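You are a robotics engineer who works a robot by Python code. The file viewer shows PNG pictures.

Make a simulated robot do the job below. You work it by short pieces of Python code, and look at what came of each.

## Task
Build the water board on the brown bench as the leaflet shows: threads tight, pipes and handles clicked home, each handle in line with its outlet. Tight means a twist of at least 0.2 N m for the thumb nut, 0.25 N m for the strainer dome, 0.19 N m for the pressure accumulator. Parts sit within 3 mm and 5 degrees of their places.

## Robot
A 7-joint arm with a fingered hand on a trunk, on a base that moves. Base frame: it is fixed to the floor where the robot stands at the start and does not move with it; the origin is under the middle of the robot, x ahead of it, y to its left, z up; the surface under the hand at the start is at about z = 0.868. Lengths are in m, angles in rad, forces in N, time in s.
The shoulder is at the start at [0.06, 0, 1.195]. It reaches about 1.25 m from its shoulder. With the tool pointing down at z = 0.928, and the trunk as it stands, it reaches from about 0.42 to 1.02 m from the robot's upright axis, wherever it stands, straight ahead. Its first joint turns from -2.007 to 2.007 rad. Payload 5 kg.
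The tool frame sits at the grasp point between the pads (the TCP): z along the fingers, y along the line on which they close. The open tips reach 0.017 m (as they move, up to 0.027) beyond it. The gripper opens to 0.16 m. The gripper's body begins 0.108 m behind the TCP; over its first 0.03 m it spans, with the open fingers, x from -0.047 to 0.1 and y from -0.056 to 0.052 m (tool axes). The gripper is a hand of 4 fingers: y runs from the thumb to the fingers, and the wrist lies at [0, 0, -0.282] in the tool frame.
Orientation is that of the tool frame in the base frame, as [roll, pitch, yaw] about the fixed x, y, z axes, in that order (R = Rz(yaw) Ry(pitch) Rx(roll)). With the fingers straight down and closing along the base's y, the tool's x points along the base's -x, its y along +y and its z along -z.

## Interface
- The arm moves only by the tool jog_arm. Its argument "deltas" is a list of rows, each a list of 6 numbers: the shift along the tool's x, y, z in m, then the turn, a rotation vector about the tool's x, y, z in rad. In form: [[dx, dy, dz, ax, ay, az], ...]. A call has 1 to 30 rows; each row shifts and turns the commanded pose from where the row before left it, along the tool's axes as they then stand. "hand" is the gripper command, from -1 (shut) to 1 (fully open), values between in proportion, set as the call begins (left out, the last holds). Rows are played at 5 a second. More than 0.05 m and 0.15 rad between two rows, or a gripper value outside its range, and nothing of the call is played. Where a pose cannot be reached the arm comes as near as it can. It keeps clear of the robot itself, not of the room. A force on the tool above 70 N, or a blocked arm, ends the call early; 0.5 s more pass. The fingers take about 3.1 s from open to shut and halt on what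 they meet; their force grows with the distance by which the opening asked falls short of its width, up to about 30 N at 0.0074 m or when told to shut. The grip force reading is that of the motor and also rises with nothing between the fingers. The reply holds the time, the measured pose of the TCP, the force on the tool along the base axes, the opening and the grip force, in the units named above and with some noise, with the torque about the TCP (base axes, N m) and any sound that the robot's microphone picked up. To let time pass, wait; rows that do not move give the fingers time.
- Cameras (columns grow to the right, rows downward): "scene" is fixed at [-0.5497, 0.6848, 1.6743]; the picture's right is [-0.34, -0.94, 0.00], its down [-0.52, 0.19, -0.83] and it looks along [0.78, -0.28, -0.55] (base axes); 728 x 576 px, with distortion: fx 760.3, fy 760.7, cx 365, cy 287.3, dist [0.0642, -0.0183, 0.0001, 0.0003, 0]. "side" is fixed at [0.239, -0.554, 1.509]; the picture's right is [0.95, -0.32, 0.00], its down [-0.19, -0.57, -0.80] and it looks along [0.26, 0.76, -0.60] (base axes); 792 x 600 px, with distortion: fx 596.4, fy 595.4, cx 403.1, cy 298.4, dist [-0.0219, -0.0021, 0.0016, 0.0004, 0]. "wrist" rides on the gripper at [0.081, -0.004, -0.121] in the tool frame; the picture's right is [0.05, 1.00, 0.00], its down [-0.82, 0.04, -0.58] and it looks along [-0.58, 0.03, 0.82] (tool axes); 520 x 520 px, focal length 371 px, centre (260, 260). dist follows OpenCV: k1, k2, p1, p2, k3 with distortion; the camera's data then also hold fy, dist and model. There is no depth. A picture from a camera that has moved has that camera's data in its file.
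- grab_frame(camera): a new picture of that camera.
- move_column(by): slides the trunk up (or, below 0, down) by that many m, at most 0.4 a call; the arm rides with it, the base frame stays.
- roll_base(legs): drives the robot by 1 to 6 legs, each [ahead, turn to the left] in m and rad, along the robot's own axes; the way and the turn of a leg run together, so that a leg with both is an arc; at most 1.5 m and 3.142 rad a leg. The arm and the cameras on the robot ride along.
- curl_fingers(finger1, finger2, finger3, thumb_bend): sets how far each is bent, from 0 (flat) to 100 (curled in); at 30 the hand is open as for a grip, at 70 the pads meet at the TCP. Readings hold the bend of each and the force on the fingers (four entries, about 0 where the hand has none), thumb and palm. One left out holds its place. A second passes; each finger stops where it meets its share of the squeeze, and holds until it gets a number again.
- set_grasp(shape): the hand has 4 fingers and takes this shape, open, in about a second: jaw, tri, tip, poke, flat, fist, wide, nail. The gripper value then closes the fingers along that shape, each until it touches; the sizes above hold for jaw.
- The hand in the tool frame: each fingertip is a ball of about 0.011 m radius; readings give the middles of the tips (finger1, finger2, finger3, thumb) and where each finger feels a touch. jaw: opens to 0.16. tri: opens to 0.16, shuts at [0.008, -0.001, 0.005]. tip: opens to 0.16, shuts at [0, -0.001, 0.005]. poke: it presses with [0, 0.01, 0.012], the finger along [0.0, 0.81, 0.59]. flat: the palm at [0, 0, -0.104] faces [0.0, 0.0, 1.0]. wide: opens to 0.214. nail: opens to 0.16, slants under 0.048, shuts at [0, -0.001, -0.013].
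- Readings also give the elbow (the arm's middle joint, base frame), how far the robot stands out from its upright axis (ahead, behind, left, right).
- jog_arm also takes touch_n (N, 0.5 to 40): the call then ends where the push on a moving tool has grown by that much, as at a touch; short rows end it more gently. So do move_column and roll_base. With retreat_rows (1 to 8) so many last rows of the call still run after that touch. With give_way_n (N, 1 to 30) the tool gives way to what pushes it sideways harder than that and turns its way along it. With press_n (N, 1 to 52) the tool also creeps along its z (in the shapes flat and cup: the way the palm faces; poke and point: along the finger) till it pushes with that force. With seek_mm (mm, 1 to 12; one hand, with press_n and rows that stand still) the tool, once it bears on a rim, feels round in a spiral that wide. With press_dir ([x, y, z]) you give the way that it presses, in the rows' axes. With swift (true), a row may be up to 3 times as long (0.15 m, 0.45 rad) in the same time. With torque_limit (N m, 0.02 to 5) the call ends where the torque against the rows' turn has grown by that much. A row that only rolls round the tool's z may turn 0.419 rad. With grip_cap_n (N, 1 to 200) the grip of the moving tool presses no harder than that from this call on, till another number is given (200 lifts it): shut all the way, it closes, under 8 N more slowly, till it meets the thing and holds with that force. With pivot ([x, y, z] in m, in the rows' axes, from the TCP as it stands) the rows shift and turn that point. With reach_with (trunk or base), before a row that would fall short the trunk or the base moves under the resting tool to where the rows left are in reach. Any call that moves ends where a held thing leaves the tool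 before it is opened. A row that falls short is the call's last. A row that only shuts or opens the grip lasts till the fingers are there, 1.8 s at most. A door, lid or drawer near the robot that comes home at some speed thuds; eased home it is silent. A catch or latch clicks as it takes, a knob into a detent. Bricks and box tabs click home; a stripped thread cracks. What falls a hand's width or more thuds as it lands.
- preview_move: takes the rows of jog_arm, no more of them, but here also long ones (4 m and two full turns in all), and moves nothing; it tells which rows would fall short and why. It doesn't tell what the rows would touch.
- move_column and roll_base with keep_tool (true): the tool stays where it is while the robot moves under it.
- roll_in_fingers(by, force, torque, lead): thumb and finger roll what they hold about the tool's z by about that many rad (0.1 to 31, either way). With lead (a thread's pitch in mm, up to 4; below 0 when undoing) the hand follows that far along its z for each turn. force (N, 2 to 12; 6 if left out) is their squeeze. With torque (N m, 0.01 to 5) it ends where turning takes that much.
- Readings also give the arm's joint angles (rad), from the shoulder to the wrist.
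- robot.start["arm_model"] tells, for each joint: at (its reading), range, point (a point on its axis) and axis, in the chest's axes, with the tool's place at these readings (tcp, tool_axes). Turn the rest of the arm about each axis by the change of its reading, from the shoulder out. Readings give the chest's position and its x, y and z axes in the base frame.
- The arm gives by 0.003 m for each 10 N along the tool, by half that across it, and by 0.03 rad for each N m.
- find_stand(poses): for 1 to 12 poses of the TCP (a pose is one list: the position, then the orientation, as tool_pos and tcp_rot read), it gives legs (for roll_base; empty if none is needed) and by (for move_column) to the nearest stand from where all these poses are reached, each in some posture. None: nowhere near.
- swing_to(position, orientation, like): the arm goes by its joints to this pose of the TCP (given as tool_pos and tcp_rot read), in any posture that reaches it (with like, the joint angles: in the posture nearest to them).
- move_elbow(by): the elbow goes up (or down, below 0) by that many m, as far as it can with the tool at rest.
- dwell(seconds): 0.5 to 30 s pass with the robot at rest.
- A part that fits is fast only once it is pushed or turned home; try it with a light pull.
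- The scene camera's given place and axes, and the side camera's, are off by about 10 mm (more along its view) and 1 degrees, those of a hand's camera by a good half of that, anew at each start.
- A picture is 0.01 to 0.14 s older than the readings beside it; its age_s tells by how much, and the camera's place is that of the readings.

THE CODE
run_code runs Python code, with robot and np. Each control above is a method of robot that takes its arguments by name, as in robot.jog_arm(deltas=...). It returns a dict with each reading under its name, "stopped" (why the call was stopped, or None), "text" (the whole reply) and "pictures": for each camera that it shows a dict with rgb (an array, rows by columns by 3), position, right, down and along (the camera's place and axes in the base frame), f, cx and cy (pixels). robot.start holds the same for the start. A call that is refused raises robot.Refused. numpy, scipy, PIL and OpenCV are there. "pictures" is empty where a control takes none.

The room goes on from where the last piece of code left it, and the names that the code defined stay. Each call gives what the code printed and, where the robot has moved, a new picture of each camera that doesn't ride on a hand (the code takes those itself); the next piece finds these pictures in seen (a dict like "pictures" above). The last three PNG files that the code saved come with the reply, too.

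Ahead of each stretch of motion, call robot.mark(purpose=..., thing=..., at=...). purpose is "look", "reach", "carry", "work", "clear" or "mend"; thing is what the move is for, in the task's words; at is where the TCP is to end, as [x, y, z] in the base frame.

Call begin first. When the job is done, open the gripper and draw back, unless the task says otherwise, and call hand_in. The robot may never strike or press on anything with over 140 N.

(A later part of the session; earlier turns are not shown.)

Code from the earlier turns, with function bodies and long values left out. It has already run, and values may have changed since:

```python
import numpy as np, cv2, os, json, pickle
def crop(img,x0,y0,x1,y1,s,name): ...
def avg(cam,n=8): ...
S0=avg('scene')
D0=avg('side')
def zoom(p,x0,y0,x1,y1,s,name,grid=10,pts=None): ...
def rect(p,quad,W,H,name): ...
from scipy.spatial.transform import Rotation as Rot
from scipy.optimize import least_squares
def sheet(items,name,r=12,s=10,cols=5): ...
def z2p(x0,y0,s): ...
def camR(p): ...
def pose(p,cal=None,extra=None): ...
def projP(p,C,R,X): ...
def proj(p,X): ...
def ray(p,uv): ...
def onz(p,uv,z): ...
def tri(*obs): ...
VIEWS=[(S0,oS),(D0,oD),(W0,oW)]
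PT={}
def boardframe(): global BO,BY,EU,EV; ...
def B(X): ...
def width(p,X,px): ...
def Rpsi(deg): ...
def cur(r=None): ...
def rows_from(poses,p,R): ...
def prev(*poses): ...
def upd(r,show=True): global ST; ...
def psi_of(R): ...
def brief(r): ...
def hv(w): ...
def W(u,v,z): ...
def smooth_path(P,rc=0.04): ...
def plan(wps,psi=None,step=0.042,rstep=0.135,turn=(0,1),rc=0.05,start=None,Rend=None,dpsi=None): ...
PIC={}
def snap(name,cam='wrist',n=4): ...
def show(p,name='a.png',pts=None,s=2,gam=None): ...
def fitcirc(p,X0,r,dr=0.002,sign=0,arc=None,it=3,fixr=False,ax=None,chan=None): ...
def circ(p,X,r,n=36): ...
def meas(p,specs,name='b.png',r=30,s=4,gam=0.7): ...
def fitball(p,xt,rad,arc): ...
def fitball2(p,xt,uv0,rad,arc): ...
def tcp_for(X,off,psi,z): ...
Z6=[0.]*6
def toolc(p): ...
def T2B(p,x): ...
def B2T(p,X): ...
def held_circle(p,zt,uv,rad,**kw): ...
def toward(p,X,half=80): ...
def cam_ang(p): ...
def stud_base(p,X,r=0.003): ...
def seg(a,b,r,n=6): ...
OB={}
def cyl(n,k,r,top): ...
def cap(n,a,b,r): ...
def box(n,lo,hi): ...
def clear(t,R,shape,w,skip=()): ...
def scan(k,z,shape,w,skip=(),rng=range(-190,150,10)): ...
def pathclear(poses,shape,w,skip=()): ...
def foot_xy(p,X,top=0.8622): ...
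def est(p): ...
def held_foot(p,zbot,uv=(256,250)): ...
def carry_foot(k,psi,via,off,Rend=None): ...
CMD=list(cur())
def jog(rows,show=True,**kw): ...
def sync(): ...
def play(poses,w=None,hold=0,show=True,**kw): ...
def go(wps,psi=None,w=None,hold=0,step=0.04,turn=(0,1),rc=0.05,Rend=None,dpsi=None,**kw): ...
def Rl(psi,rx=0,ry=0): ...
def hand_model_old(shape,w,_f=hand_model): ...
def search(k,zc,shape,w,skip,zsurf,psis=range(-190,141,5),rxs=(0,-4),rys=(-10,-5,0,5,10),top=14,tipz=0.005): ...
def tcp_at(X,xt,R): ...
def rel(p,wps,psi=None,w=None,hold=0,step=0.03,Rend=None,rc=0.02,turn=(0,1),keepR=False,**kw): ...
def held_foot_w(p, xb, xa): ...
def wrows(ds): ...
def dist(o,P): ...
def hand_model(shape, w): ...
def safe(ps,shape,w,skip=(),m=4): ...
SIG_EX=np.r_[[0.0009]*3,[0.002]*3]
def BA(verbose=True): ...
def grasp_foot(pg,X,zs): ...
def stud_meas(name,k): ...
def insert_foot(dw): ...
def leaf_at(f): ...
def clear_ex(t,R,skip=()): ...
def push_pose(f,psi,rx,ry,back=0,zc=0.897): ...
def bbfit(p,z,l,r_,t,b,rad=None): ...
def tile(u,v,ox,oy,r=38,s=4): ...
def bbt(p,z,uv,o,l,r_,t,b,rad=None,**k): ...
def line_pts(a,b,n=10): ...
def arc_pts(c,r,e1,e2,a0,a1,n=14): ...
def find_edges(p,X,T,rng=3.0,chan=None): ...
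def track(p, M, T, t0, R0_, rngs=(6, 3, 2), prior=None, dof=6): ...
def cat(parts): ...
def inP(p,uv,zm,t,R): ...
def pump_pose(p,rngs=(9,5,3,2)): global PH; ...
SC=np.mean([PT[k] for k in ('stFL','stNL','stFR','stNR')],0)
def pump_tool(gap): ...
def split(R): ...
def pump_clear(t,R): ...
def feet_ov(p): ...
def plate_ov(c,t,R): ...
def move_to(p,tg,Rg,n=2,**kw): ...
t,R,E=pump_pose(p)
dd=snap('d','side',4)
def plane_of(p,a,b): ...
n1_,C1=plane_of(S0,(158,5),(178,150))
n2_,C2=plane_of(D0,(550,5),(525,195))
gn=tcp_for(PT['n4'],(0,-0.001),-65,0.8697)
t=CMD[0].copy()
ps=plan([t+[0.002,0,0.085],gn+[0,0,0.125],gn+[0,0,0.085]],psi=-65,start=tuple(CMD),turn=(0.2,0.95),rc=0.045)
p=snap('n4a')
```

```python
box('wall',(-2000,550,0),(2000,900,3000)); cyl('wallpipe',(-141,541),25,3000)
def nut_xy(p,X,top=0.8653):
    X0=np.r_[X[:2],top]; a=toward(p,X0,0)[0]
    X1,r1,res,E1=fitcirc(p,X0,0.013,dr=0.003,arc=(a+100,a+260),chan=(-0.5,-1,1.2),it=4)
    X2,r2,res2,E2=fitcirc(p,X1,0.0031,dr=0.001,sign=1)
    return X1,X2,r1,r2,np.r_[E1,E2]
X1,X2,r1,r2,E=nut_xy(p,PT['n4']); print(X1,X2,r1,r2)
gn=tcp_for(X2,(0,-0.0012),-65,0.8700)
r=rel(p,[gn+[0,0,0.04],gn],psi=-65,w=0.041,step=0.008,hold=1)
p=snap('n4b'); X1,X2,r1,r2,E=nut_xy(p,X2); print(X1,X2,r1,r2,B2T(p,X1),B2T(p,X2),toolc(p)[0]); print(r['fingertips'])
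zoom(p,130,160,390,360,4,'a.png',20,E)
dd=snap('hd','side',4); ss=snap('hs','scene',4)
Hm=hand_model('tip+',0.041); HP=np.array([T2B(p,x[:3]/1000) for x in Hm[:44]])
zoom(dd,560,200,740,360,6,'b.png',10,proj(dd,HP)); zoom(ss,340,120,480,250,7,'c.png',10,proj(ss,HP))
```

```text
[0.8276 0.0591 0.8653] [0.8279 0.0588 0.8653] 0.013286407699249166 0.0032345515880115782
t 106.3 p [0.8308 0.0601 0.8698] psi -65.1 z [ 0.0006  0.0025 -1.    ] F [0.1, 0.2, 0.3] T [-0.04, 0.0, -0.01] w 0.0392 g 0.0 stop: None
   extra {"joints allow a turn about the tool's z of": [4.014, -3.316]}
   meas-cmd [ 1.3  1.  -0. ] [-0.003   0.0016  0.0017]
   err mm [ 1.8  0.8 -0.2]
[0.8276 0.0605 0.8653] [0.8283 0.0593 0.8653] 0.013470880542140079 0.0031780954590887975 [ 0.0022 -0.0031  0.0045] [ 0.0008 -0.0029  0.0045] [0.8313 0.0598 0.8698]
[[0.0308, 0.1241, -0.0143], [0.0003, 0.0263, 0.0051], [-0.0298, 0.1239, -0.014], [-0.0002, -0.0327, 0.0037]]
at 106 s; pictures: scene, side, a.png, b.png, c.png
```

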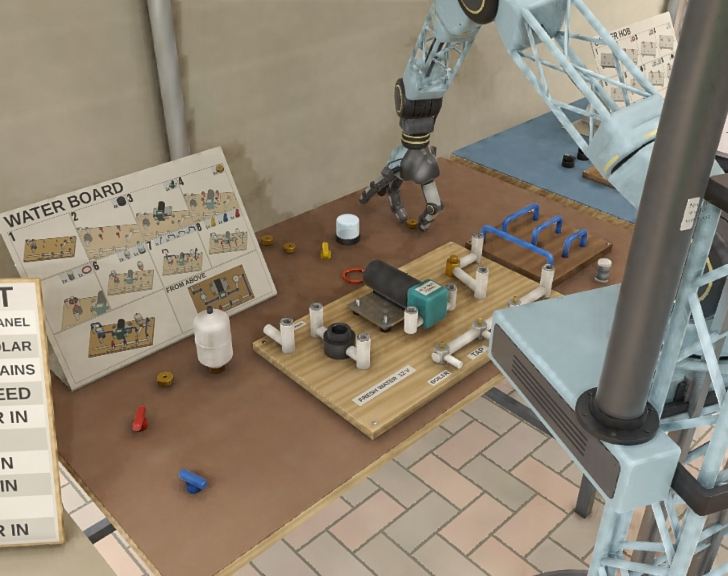

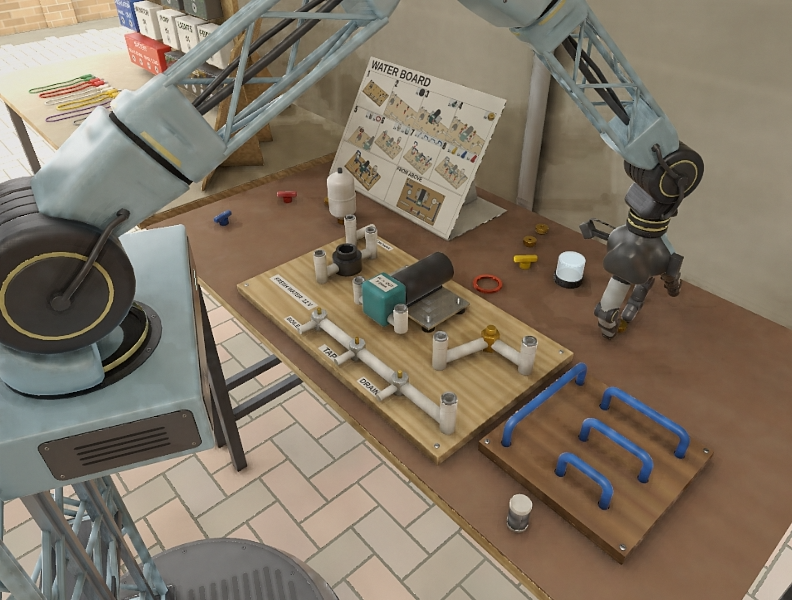

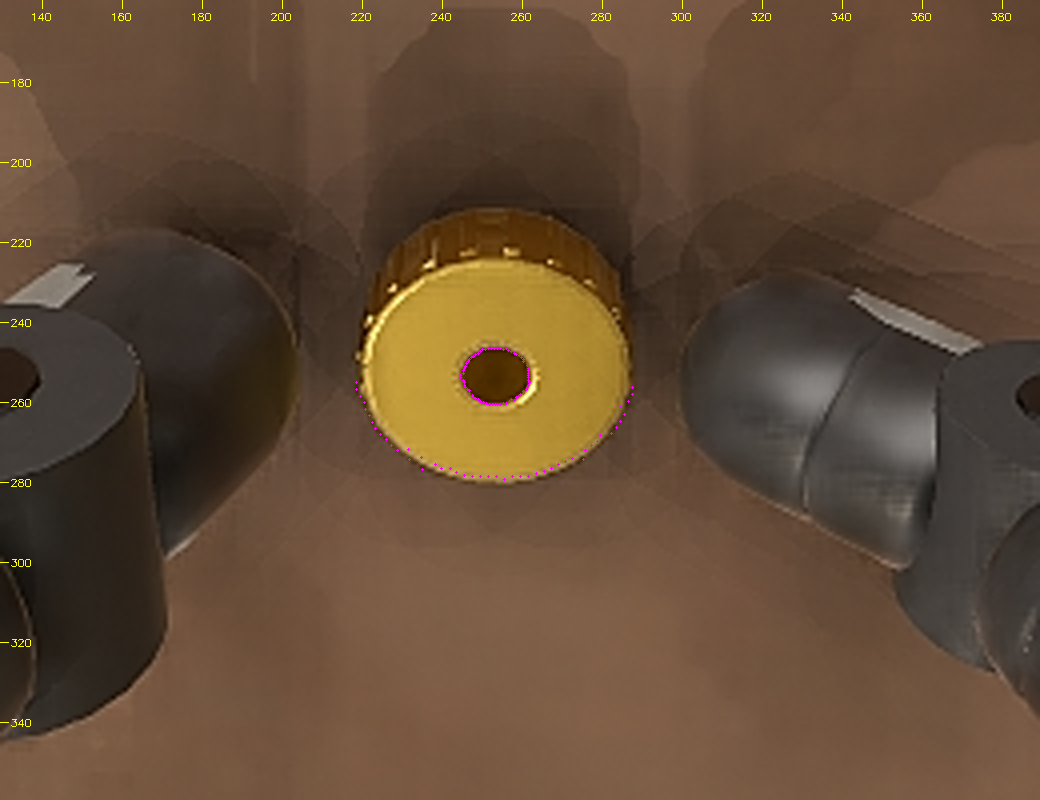

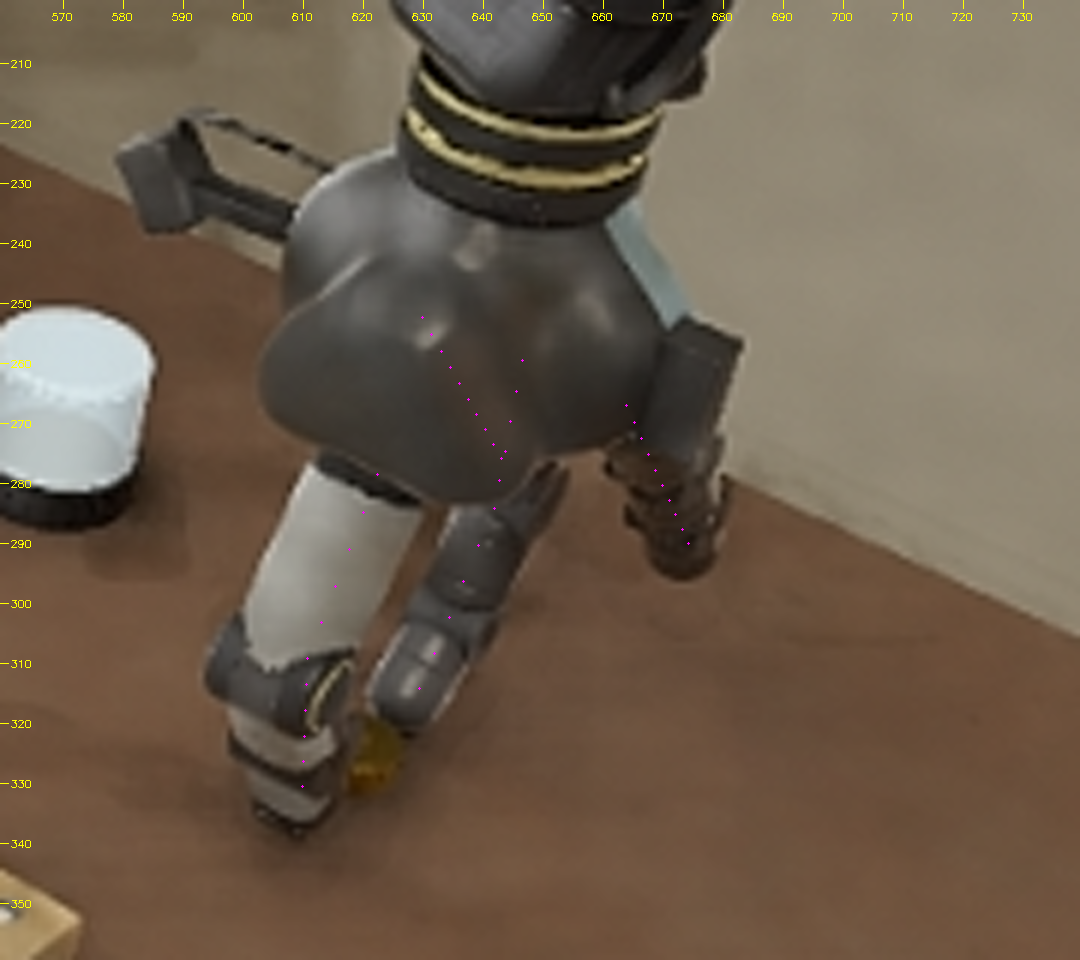

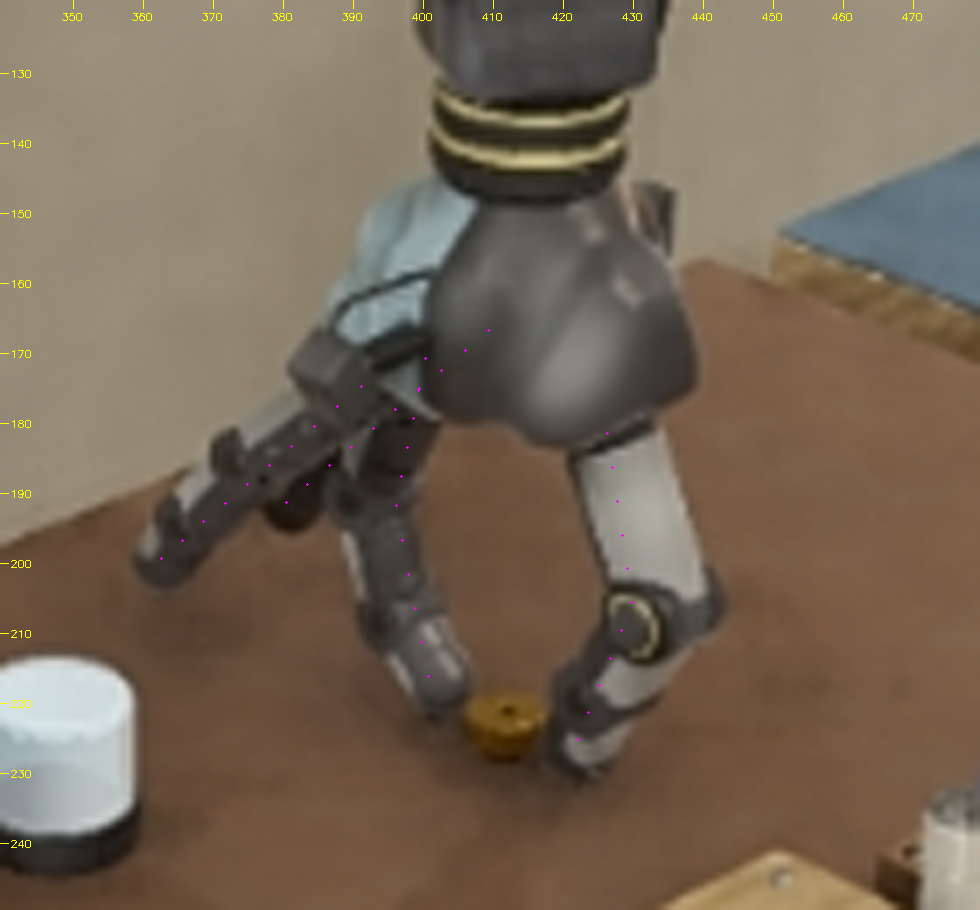

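```python
r=jog([[0.0003,-0.0008,0.0009,0,0,0]]+[Z6]*5,hand=-1,grip_cap_n=7); print(r['fingertips'],r['finger forces'])
pg=snap('n4c')
def nut_hole(p,X):
    Xh,rr,res,E=fitcirc(p,X,0.0031,dr=0.0022,sign=1,it=4); return Xh,E
Xh,E=nut_hole(pg,onz(pg,(256,253),0.8653)); NT=B2T(pg,Xh); print(NT,toolc(pg)[0])
zoom(pg,130,160,390,360,4,'a.png',20,E)
def onx(p,uv,x):
    t,R=toolc(p); C,d=ray(p,uv); Cl=R.T@(C-t); dl=R.T@d; return np.round((Cl+dl*(x-Cl[0])/dl[0])*1000,1)
q=PIC['f3d']
print('thDIP',onx(q,(132,254),0.0145),'thPIP',onx(q,(3,330),0.017),'fDIP',onx(q,(403,259.5),0.012),'fPIP',onx(q,(508,352),0.014),q['tips'])
s_=z2p(340,120,7); d_=z2p(560,200,6)
for xx in (0.012,0.015,0.018):
    print(xx,'thPIP scene',onx(ss|dict(),s_(632,622),xx) if False else '',end='')
    t,R=toolc(PIC['n4b'])
    for nm,c_,uv,x in [('thPIP s',ss,s_(632,622),xx),('thPIP d',dd,d_(332,690),-xx),('thDIP s',ss,s_(572,697),xx),('fDIP s',ss,s_(372,622),xx),('fPIP s',ss,s_(345,503),xx)]:
        C,d=ray(c_,uv); Cl=R.T@(C-t); dl=R.T@d; print(nm,np.round((Cl+dl*(x-Cl[0])/dl[0])*1000),end=' ')
    print()
```

```text
t 108.0 p [0.83   0.0599 0.8697] psi -65.1 z [ 0.0033  0.0015 -1.    ] F [-0.8, -0.8, -1.2] T [-0.01, 0.01, 0.02] w 0.0217 g 6.9 stop: None
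   extra {'mean force': [-0.18, 0.3, 0.1], 'touch': [None, [-0.0013, 0.011, 0.0057], None, [0.0008, -0.0133, 0.0046]], "joints allow a turn about the tool's z of": [4.014, -3.316]}
   meas-cmd [1.  0.6 0.8] [-0.0043 -0.0008  0.0012]
[[0.0301, 0.1134, -0.0063], [-0.0002, 0.0187, 0.0062], [-0.0293, 0.1137, -0.0062], [0.0, -0.0253, 0.0036]] [0.0, 5.4, 0.0, 0.0, 5.6, 0.0]
[-0.0003 -0.0026  0.0034] [0.831  0.0611 0.8687]
thDIP [ 14.5 -40.1 -18.4] thPIP [ 17.  -58.4 -53.3] fDIP [ 12.   45.8 -12.5] fPIP [ 14.   57.2 -52.9] [[ 0.0306  0.1244 -0.0146]
 [ 0.      0.0276  0.0075]
 [-0.0304  0.124  -0.0156]
 [-0.0004 -0.0296  0.0043]]
0.012 thPIP scene thPIP s [ 12. -62. -53.] thPIP d [-12. -60. -52.] thDIP s [ 12. -40. -18.] fDIP s [ 12.  46. -13.] fPIP s [ 12.  59. -51.] 
0.015 thPIP scene thPIP s [ 15. -65. -55.] thPIP d [-15. -68. -58.] thDIP s [ 15. -43. -20.] fDIP s [ 15.  43. -15.] fPIP s [ 15.  57. -53.] 
0.018 thPIP scene thPIP s [ 18. -67. -57.] thPIP d [-18. -75. -64.] thDIP s [ 18. -45. -22.] fDIP s [ 18.  41. -17.] fPIP s [ 18.  54. -55.]
at 108 s; pictures: scene, side, a.png
```

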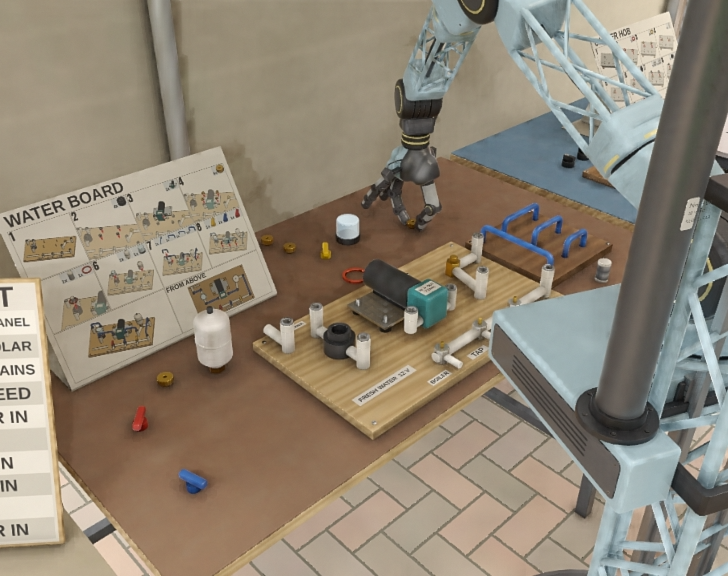

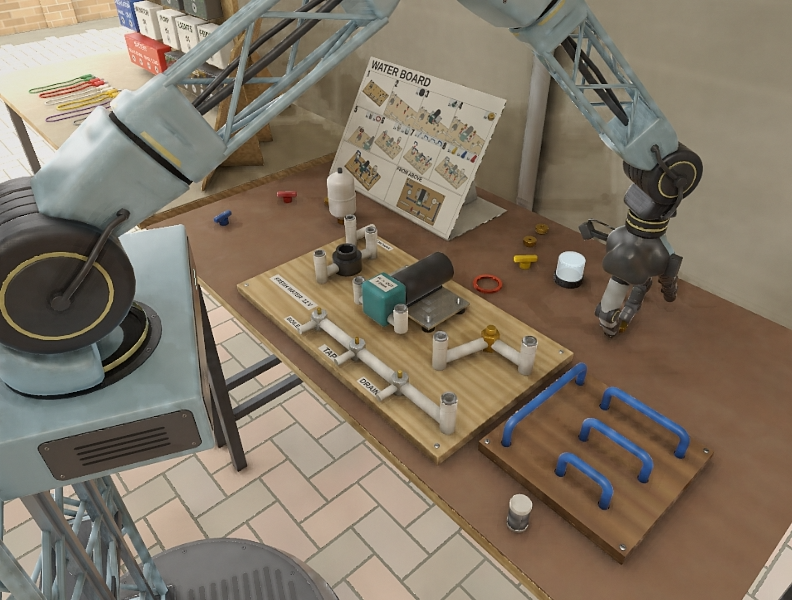

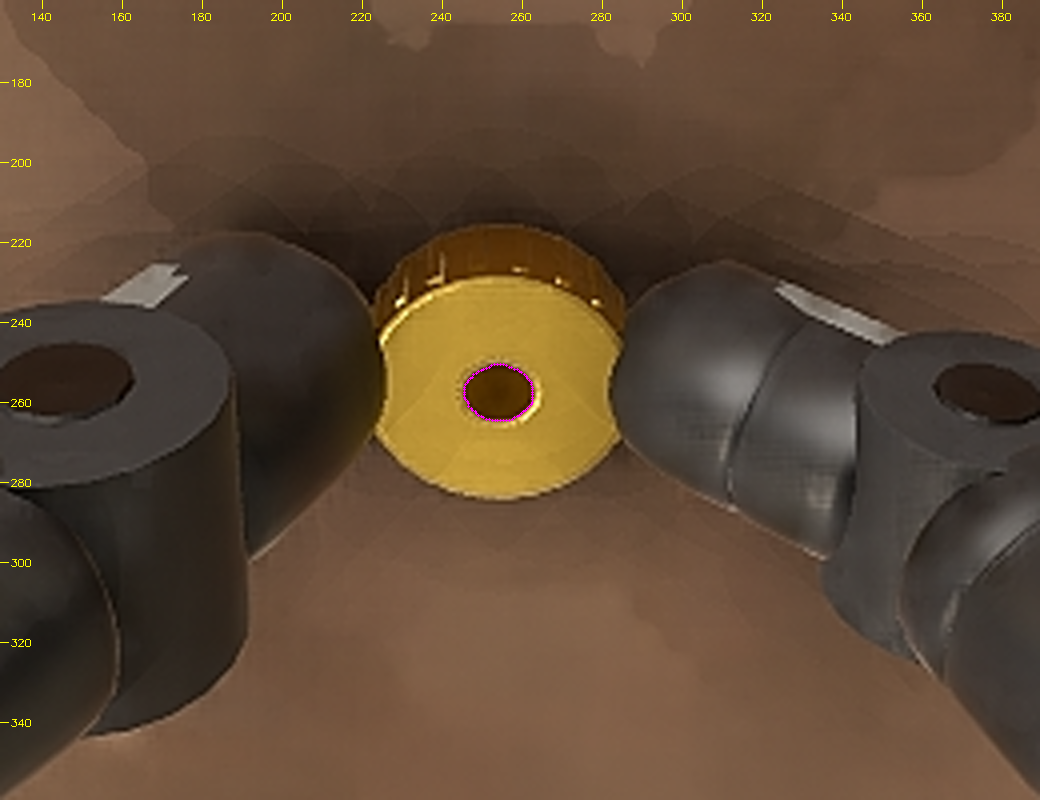

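```python
def hand_model(shape,w):
    if not shape.startswith('tip') and shape!='jaw': return hand_model_old(shape,w)
    S=[]; h=w*1000/2
    fx=(0,) if shape.startswith('tip') else (-30,0,30)
    for x in fx:
        a_,b_,c_,d_=(x,36,-100),(x,h*0.5+49,-52),(x,h+28-h*0.12,-13-h*0.04),(x,h+11,6)
        S+=seg(a_,b_,13,5)+seg(b_,c_,12.5,5)+seg(c_,d_,11.5,4)
    a_,b_,c_,d_=(0,-38,-100),(0,-h*0.5-53,-53),(0,-h-25+h*0.08,-19),(0,-h-13,4)
    S+=seg(a_,b_,16,5)+seg(b_,c_,15.5,5)+seg(c_,d_,14,4)
    if shape.startswith('tip'):
        for x in (-30,30):
            S+=seg((x,36,-100),(x,125,-14),12.5,10)
            if shape=='tip': S+=seg((x,36,-100),(x,98,3),12.5,10)
    for x in (-25,25):
        for y in (-30,30): S+=seg((x,y,-128),(x,y,-160),28,2)
    S+=seg((0,0,-180),(0,0,-330),48)+seg((-58,0,-125),(-58,0,-160),16,2)+seg((50,0,-135),(90,-5,-138),22,3)
    return np.array(S)
OB.pop('n4')
NB=NT+[0,0,0.0146]   # bottom centre of the held nut
def nut_target(k,psi,gap): return tcp_at(np.r_[PT[k][:2],0.8957+gap],NB,Rpsi(psi))
tg=nut_target('stFR',-65,0.026); t=CMD[0].copy()
ps=[(t+[0,0,0.008],CMD[1].copy())]
ps+=plan([t+[-0.005,0.002,0.10],tg+[0,0,0.03],tg],psi=-65,start=ps[-1],rc=0.04,step=0.036)
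safe(ps,'tip',0.024,m=8)
robot.mark(purpose='carry',thing='thumb nut',at=(tg-[0,0,0.028]).tolist())
r=play(ps,hold=1)
p=snap('n4d'); show(p,gam=0.8)
```

```text
clearance (27.1, 'motor')
t 111.4 p [0.5839 0.1778 0.941 ] psi -65.0 z [ 0.0002  0.0034 -1.    ] F [-0.5, 0.3, 0.0] T [-0.02, 0.0, -0.03] w 0.0211 g 7.2 stop: None
   extra {'touch': [None, [-0.0023, 0.0113, 0.0068], None, [0.0002, -0.014, 0.0038]], "joints allow a turn about the tool's z of": [4.189, -3.84]}
   meas-cmd [ 0.3 -0.1  1.3] [-0.0016  0.003   0.0001]
   err mm [ 0.3 -0.1  1.3] rows 13
at 111 s; pictures: scene, side, a.png
```

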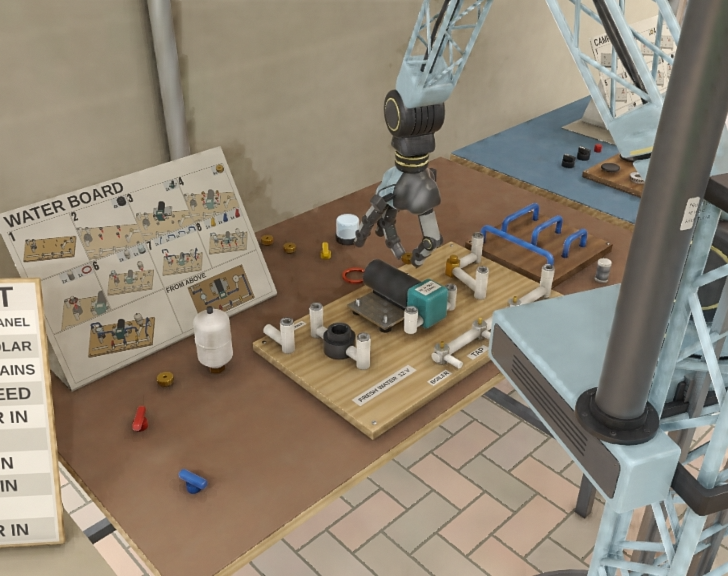

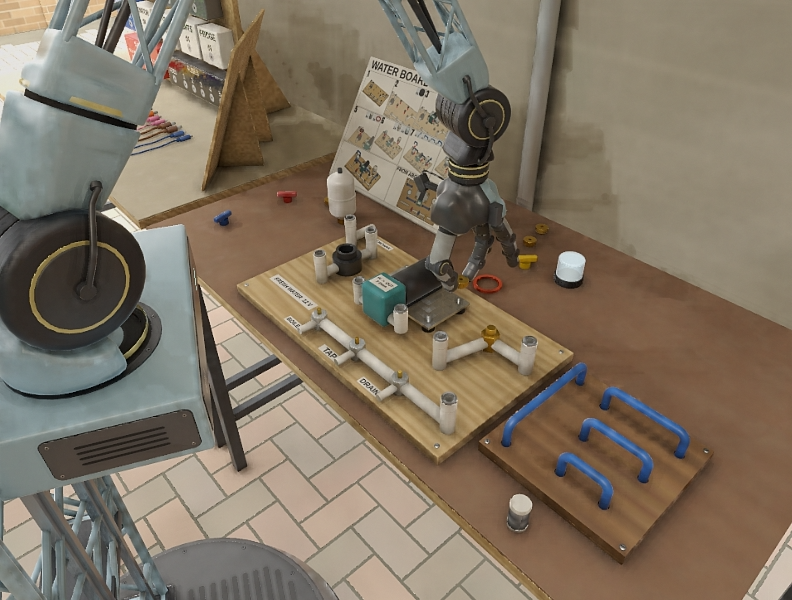

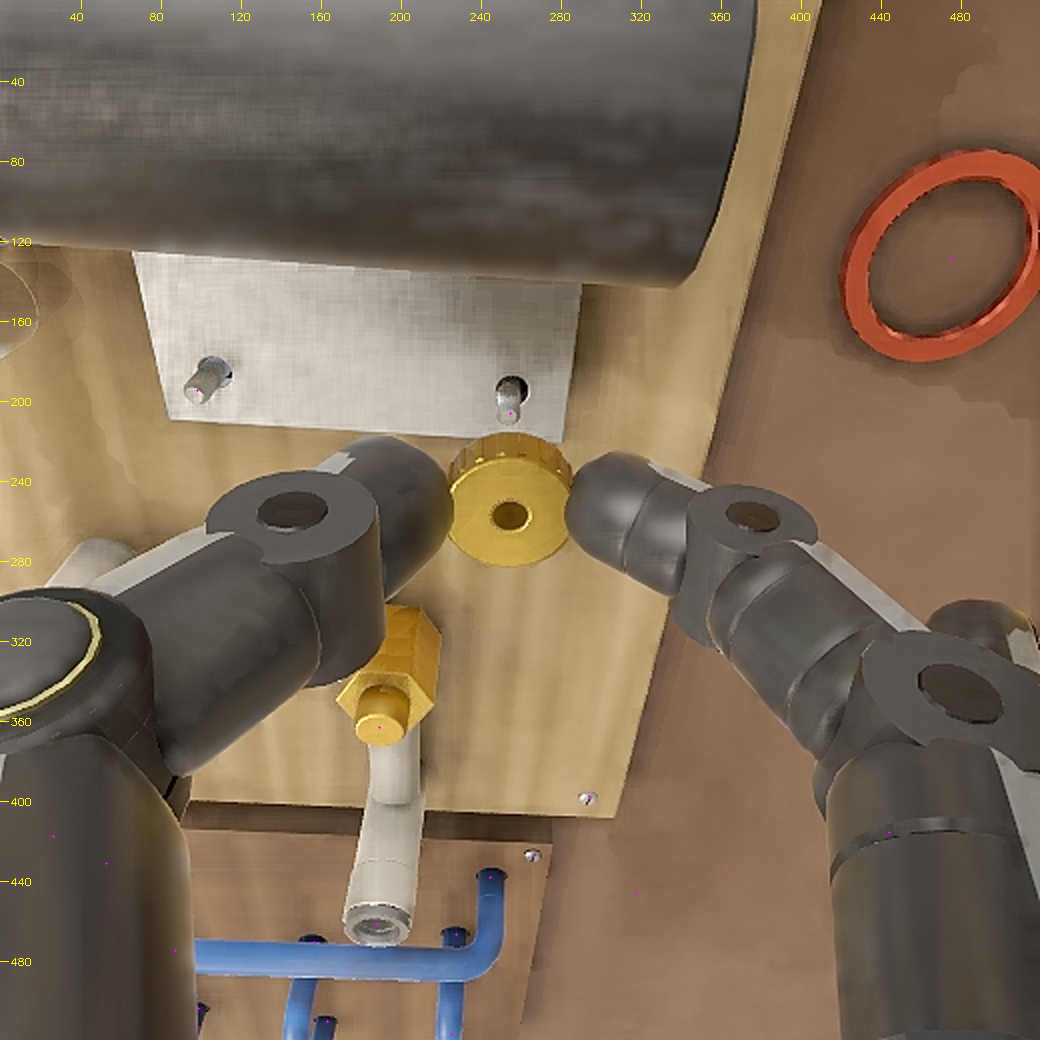

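```python
def pick(p,names,name='b.png',r=14,s=7,cols=6,gam=None):
    sheet([(k,p,tuple(proj(p,PT[k])),None,gam) for k in names],name,r=r,s=s,cols=min(cols,len(names)))
def localize(p,obs,sig=0.5,add=False):
    ks=list(obs); X=np.array([PT[k] for k in ks]); O=np.array([obs[k] for k in ks])
    def f(x): return np.r_[((projP(p,*pose(p,None,x),X)-O)/sig).ravel(),x/SIG_EX]
    s=least_squares(f,np.zeros(6),x_scale=0.001,loss='soft_l1',f_scale=2); p['extra']=s.x
    print('extra',np.round(s.x*1000,1),'res',np.round(s.fun[:2*len(ks)]*sig,1))
    if add: VIEWS.append((p,obs))
def offs(p,d,s=7):
    # d: name -> offset in sheet pixels from the marker
    return {k:tuple(proj(p,PT[k])+np.array(v)/s) for k,v in d.items()}
pick(p,['stFR','stNR','tee','bFR','rFL','sAccOut'],r=20,s=7,cols=3)
```

```text
at 111 s; pictures: b.png
```

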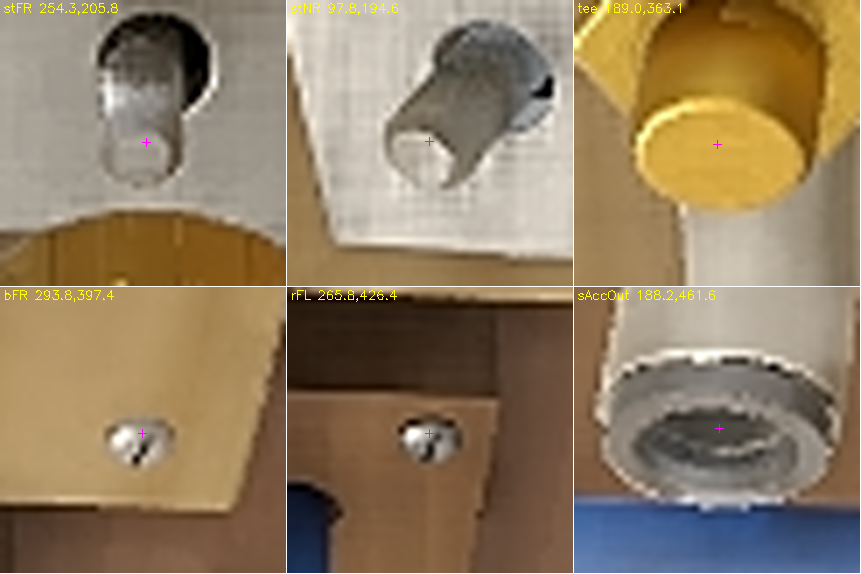

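```python
ob=offs(p,dict(stFR=(-7,14),stNR=(-9,16),tee=(3,12),bFR=(-3,7),rFL=(0,4),sAccOut=(-1,20)))
VIEWS.append((p,ob)); old={k:v.copy() for k,v in PT.items()}; BA(False); print(np.round(p['extra']*1000,1))
for k in ob: print(k,np.round((PT[k]-old[k])*1000,1),np.round(proj(p,PT[k])-ob[k],1))
def held_nut(p):
    xt,rr,res,E=held_circle(p,NT[2],proj(p,T2B(p,NT)),0.0031,dr=0.0015,sign=1,it=4); return xt
print(held_nut(p),NT)
NT=held_nut(p)+[-0.0002,0,0]; NB=NT+[0,0,0.0152]
dw=PT['stFR']-T2B(p,NB); print(dw)
# plate marks for the last check
PC={'FR':onz(p,(281,220.5),0.884)}; 
r=jog(wrows([[dw[0]*0.7,dw[1]*0.7,-0.012],[dw[0]*0.3,dw[1]*0.3,dw[2]+0.012+0.007],[0,0,-0.004]]))
p=snap('n4e'); show(p,gam=0.8); pick(p,['stNR','tee','bFR','rFL','sAccOut'],r=20,s=7,cols=3)
```

```text
[ 0.2 -0.8  0.3  0.3  0.3  1.7]
stFR [-0.1 -0.   0.1] [ 0.2 -0.1]
stNR [-0.   0.   0.1] [ 0.2 -0. ]
tee [ 0.1  0.1 -0. ] [-0.6  0.1]
bFR [-0.1  0.1  0. ] [0.2 0.2]
rFL [-0.1  0.1 -0.4] [-0.   0.2]
sAccOut [ 0.  -0.1  0.2] [-0.1 -0.5]
[-0.0001 -0.0025  0.0034] [-0.0003 -0.0026  0.0034]
[-0.0008 -0.     -0.0257]
t 112.3 p [0.5823 0.18   0.9167] psi -65.0 z [-0.0014 -0.0007 -1.    ] F [0.9, 0.1, -1.1] T [-0.02, 0.02, 0.04] w 0.0211 g 7.2 stop: None
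   extra {'touch': [None, [-0.002, 0.0106, 0.0058], None, [0.0003, -0.0134, 0.0052]], "joints allow a turn about the tool's z of": [4.189, -3.84]}
   meas-cmd [-0.6  2.1 -0.6] [ 0.002  -0.0008 -0.0009]
at 112 s; pictures: scene, side, a.png, b.png
```

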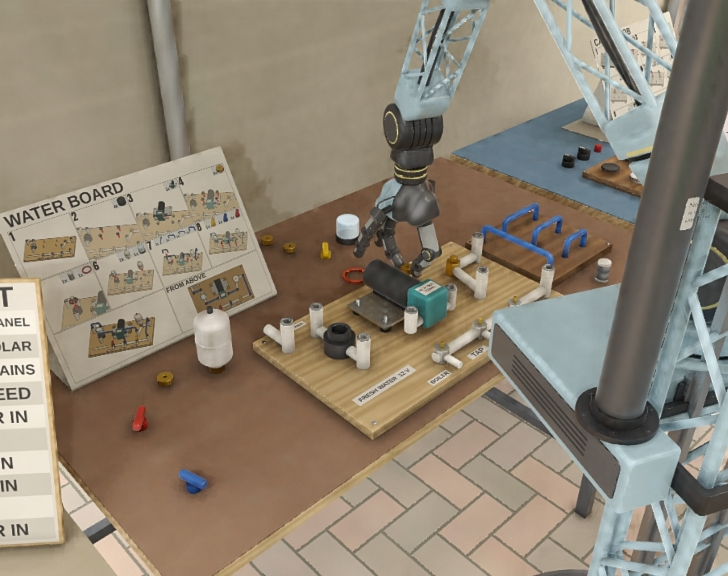

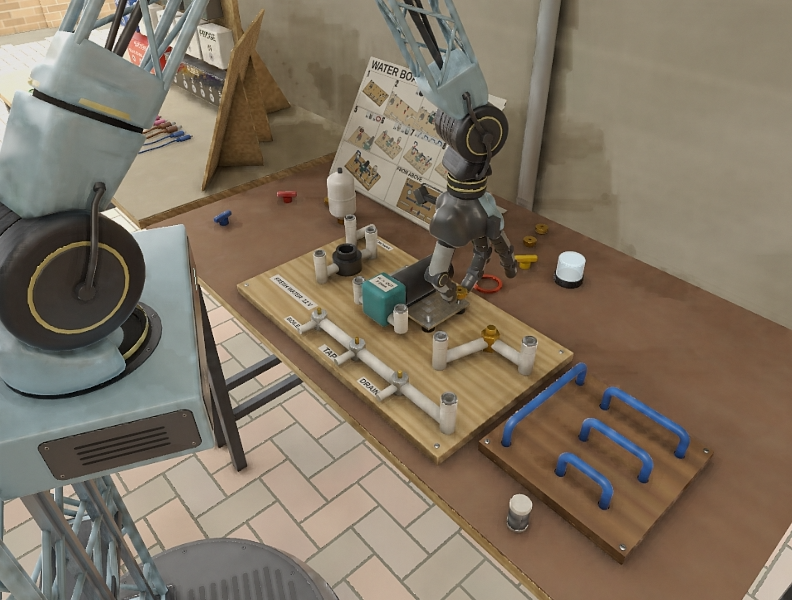

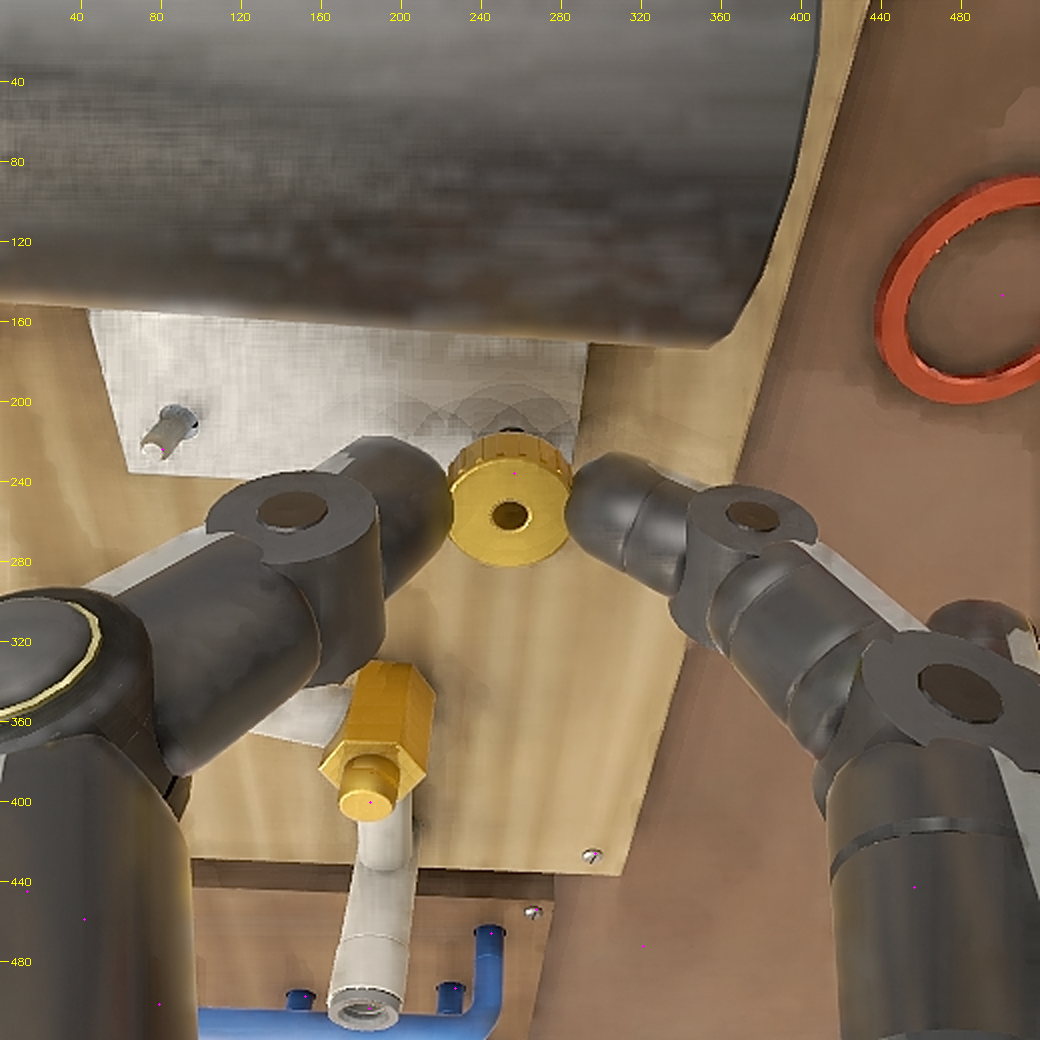

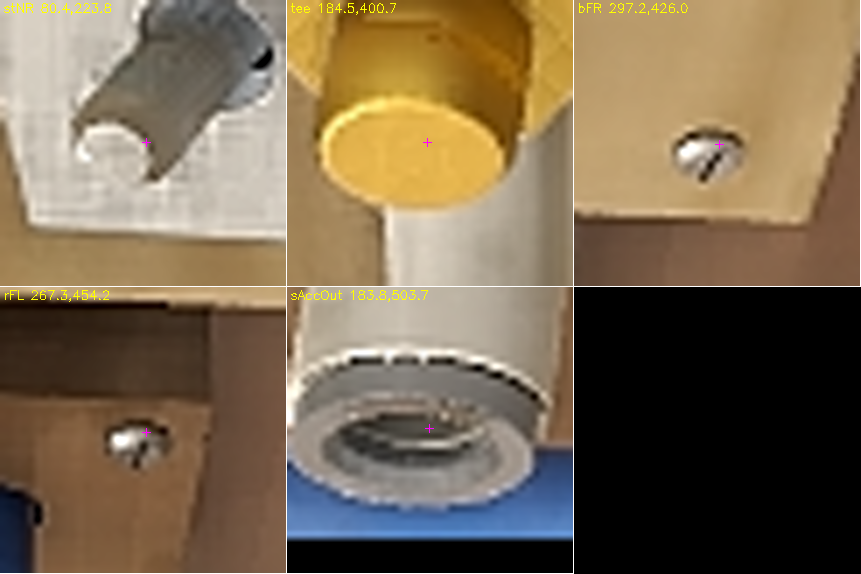

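```python
def planepatch(p,X,half,res=0.00015):
    n=int(half/res); g=np.arange(-n,n+1)*res; G=np.stack(np.meshgrid(g,g),-1); P=np.concatenate([X[:2]+G,np.full(G.shape[:2]+(1,),X[2])],-1)
    uv=proj(p,P).astype(np.float32); return cv2.remap(p['rgb'],uv[...,0],uv[...,1],cv2.INTER_CUBIC,borderMode=cv2.BORDER_REPLICATE).astype(np.float32)
HALF=dict(st=0.0035,v=0.004,b=0.005,r=0.005,s=0.0115,p=0.0115,t=0.009,n=0.008,h=0.005)
def autoloc(p,ref,names,search=0.005,thr=0.6):
    ob={}; p.pop('extra',None)
    for k in names:
        h=HALF['st'] if k.startswith('st') and k!='str' else (0.02 if k=='str' else HALF[k[0]])
        A=planepatch(ref,PT[k],h); Bq=planepatch(p,PT[k],h+search)
        cc=cv2.matchTemplate(Bq,A,cv2.TM_CCOEFF_NORMED); _,mx,_,loc=cv2.minMaxLoc(cc)
        d=(np.array(loc)-(np.array(cc.shape[::-1])-1)/2)*0.00015
        print(k,'%.2f'%mx,np.round(d*1000,1),end='; ')
        if mx>thr: ob[k]=tuple(proj(p,PT[k]+np.r_[d,0]))
    localize(p,ob); return ob
ob=offs(p|{'extra':None},dict(stNR=(-34,15),tee=(-15,13),bFR=(-11,10),rFL=(-9,8),sAccOut=(-17,22)))
localize(p,ob); print(PT['stFR']-T2B(p,NB))
autoloc(p,PIC['n4d'],['stNR','tee','bFR','rFL','sAccOut']); dw=PT['stFR']-T2B(p,NB); print(dw)
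```

```text
extra [ 1.1 -0.8  1.  -0.1  1.   1.6] res [ 0.4 -0.2 -0.5  0.4  0.1  0.1 -0.1  0.4  0.2 -0.6]
[-0.0002 -0.0012 -0.0011]
stNR 0.89 [-1.5 -1.3]; tee 0.92 [-0.7 -2.1]; bFR 0.82 [ 0.3 -2.4]; rFL 0.89 [ 0.4 -2.8]; sAccOut 0.66 [-0.2 -3.6]; extra [ 1.2 -0.3  1.1  1.   0.2  0.4] res [ 0.2 -0.   0.1  0.2 -0.1 -0.2 -0.2 -0.1  0.   0. ]
[-0.0002 -0.0009 -0.0012]
at 112 s; pictures: none, as the robot has not moved
```

```python
robot.mark(purpose='carry',thing='thumb nut',at=(CMD[0]+[0,0,-0.012]).tolist())
r=jog(wrows([[dw[0],dw[1]*0.9,0.0]]+[[0,0,-0.0015]]*9),touch_n=2.5)
print(r['finger forces'],r['fingertips'])
p=snap('n4f'); autoloc(p,PIC['n4e'],['stNR','tee','bFR','rFL']); print(held_nut(p),NT,PT['stFR']-T2B(p,NB))
zoom(p,130,160,390,360,4,'a.png',20)
dd=snap('d','side',4); zoom(dd,425,270,495,330,12,'b.png',10)
```

```text
t 114.4 p [0.5826 0.1774 0.9094] psi -65.1 z [ 0.0004  0.0002 -1.    ] F [-0.8, 0.3, -3.0] T [0.01, -0.01, 0.01] w 0.0211 g 7.9 stop: stopped in row 8: the force on the tool changed by as much as was asked; the commanded pose now lies on the row's line, as far along as the tool got
   extra {'touch': [None, [-0.0022, 0.0108, 0.0058], None, [0.0006, -0.0142, 0.0047]], "joints allow a turn about the tool's z of": [4.189, -3.84], 'stopped in row 8': "the force on the tool changed by as much as was asked; the commanded pose now lies on the row's line, as far along as the tool got"}
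   meas-cmd [ 0.1 -0.2  5.8] [-0.0005 -0.0006  0.0013]
[0.0, 5.3, 0.0, 0.0, 5.9, 0.0] [[0.0305, 0.0985, 0.0033], [-0.0002, 0.0187, 0.0062], [-0.0304, 0.0999, 0.0023], [0.0, -0.0253, 0.0036]]
stNR 0.92 [ 0.4 -0.6]; tee 0.95 [ 0.4 -0.7]; bFR 0.90 [ 0.3 -0.3]; rFL 0.85 [ 0.3 -0.6]; extra [-0.1 -0.6 -0.4 -0.1  0.2  0.1] res [-0.1 -0.1  0.1 -0.2 -0.1  0.2  0.1  0. ]
[ 0.0003 -0.0027  0.0034] [-0.0003 -0.0025  0.0034] [ 0.0001 -0.0006  0.0063]
at 114 s; pictures: scene, side, a.png, b.png
```

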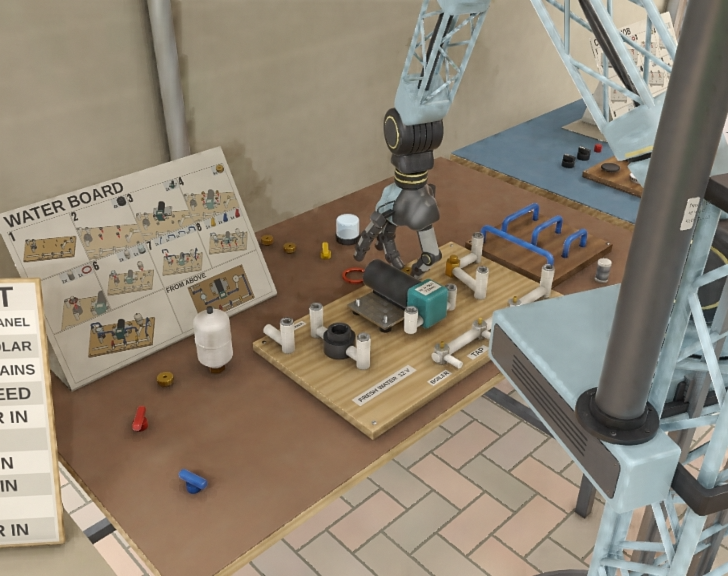

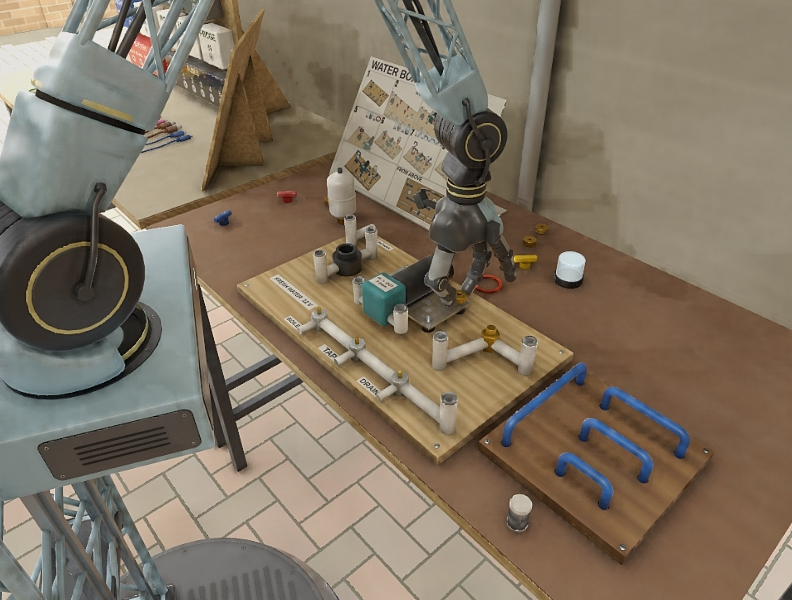

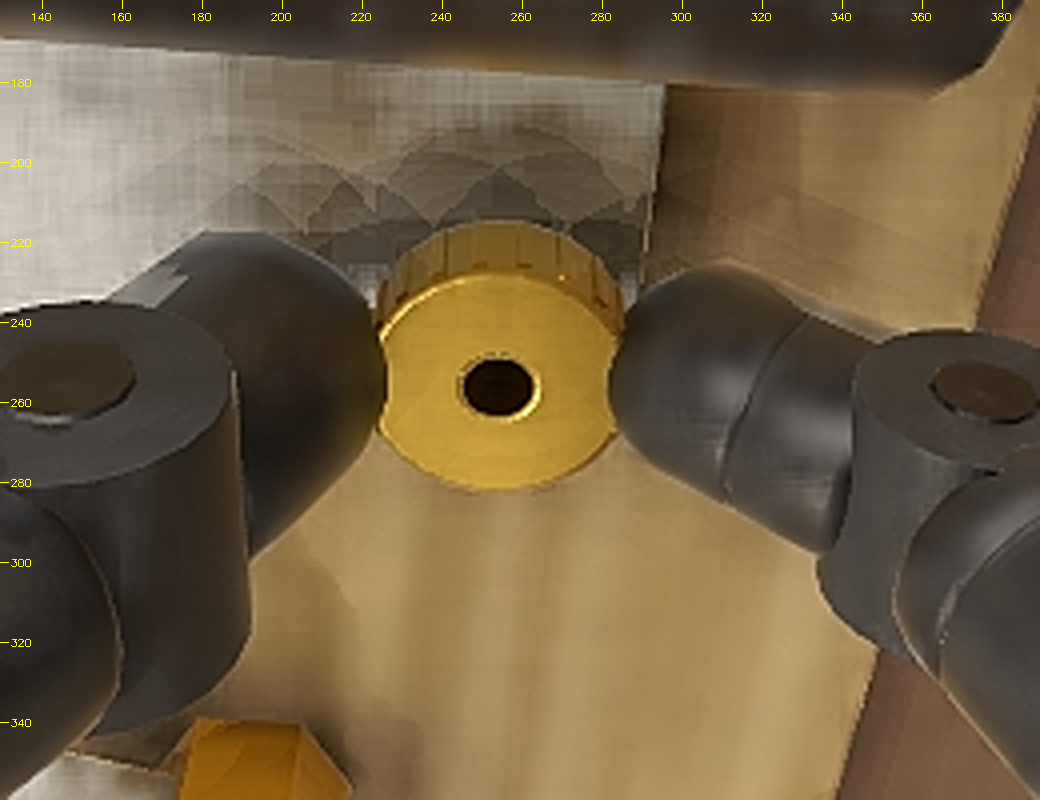

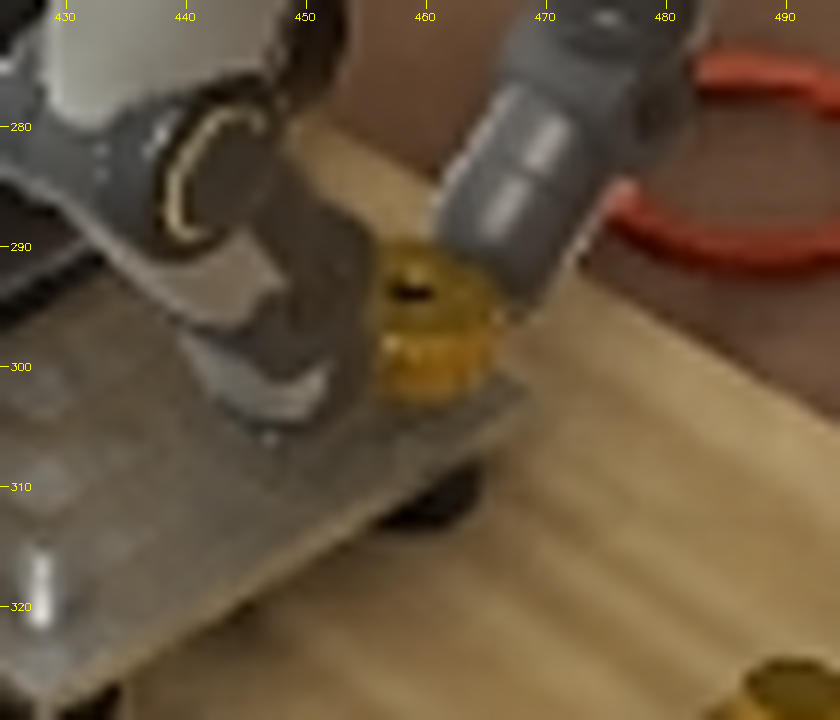

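```python
robot.mark(purpose='work',thing='thumb nut',at=(CMD[0]+[0,0,-0.005]).tolist())
def nut_top_z(p,k):
    # height of the nut's top from its hole, which lies on the stud's axis
    best=None
    Xh,rr,res,E=fitcirc(p,onz(p,(255,255),0.902),0.0031,dr=0.0035,sign=1,it=5)
    C,d=ray(p,proj(p,Xh)); s=((PT[k][:2]-C[:2])@d[:2])/(d[:2]@d[:2]); X=C+d*s
    return X[2],np.round((X[:2]-PT[k][:2])*1000,1),E
print(nut_top_z(p,'stFR')[:2])
r=upd(robot.roll_in_fingers(by=6.28,lead=1.5,torque=0.26,force=6)); sync()
print(r['text'])
p=snap('n4g'); autoloc(p,PIC['n4f'],['stNR','tee','bFR','rFL']); z,e_,E=nut_top_z(p,'stFR'); print(z,e_,toolc(p)[0])
zoom(p,130,160,390,360,4,'a.png',20,E)
dd=snap('d','side',4); zoom(dd,425,270,495,330,12,'b.png',10)
```

```text
(np.float64(0.9028926221681167), array([0., 0.]))
t 168.8 p [0.6074 0.1153 0.9178] psi -71.7 z [ 0.0464  0.0143 -0.9988] F [-0.5, -0.1, -0.4] T [0.01, 0.01, 0.0] w 0.0 g 6.3 stop: the grip shut on nothing
   extra {'mean force': [-0.11, -0.05, -0.03], 'fingers rolled': 2.147, 'strokes': 3}
time: 168.8
tool_pos: [0.6074, 0.1153, 0.9178]
tcp_rot: [3.093, 0.001, 1.891]
wrist_force: [-0.5, -0.1, -0.4]
mean force: [-0.11, -0.05, -0.03]
ft_torque: [0.01, 0.01, 0.0]
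gripper_width: 0.0
grip_force: 6.3
shape: tip
bend: [27.0, 71.0, 27.0, 70.0]
finger forces: [0.0, 0.0, 0.0, 0.0, 0.0, 0.1]
fingertips: [[0.0301, 0.0944, 0.0052], [0.0002, 0.0072, 0.0062], [-0.0293, 0.0948, 0.0044], [0.0002, -0.0122, 0.0041]]
joint angles: [-0.271, 0.569, -0.077, 2.119, 0.112, 0.412, -0.215]
elbow: [0.3543, 0.079, 1.593]
trunk travel left (down, up): [-0.552, 0.438]
robot x, y, heading: [0.0013, 0.0024, -0.004]
stands out: [0.723, 0.31, 0.35, 0.35]
chest position: [-0.0003, -0.0012, 1.1966]
chest axes: [[1.0, 0.0, -0.0001], [0.0, 1.0, -0.0001], [0.0001, 0.0001, 1.0]]
fingers rolled: 2.147
strokes: 3
stopped: the grip shut on nothing
stNR 0.70 [0.9 0. ]; tee 0.25 [ 1.8 -4.8]; bFR 0.88 [0.3 0.2]; rFL 0.92 [0.4 0.3]; extra [-0.5 -0.  -0.6  0.2 -0.2 -0.4] res [-0.1  0.   0.2 -0.  -0.1 -0. ]
1.0097254391651336 [-2.6 -1.1] [0.6077 0.1157 0.9184]
at 169 s; pictures: scene, side, a.png, b.png
```

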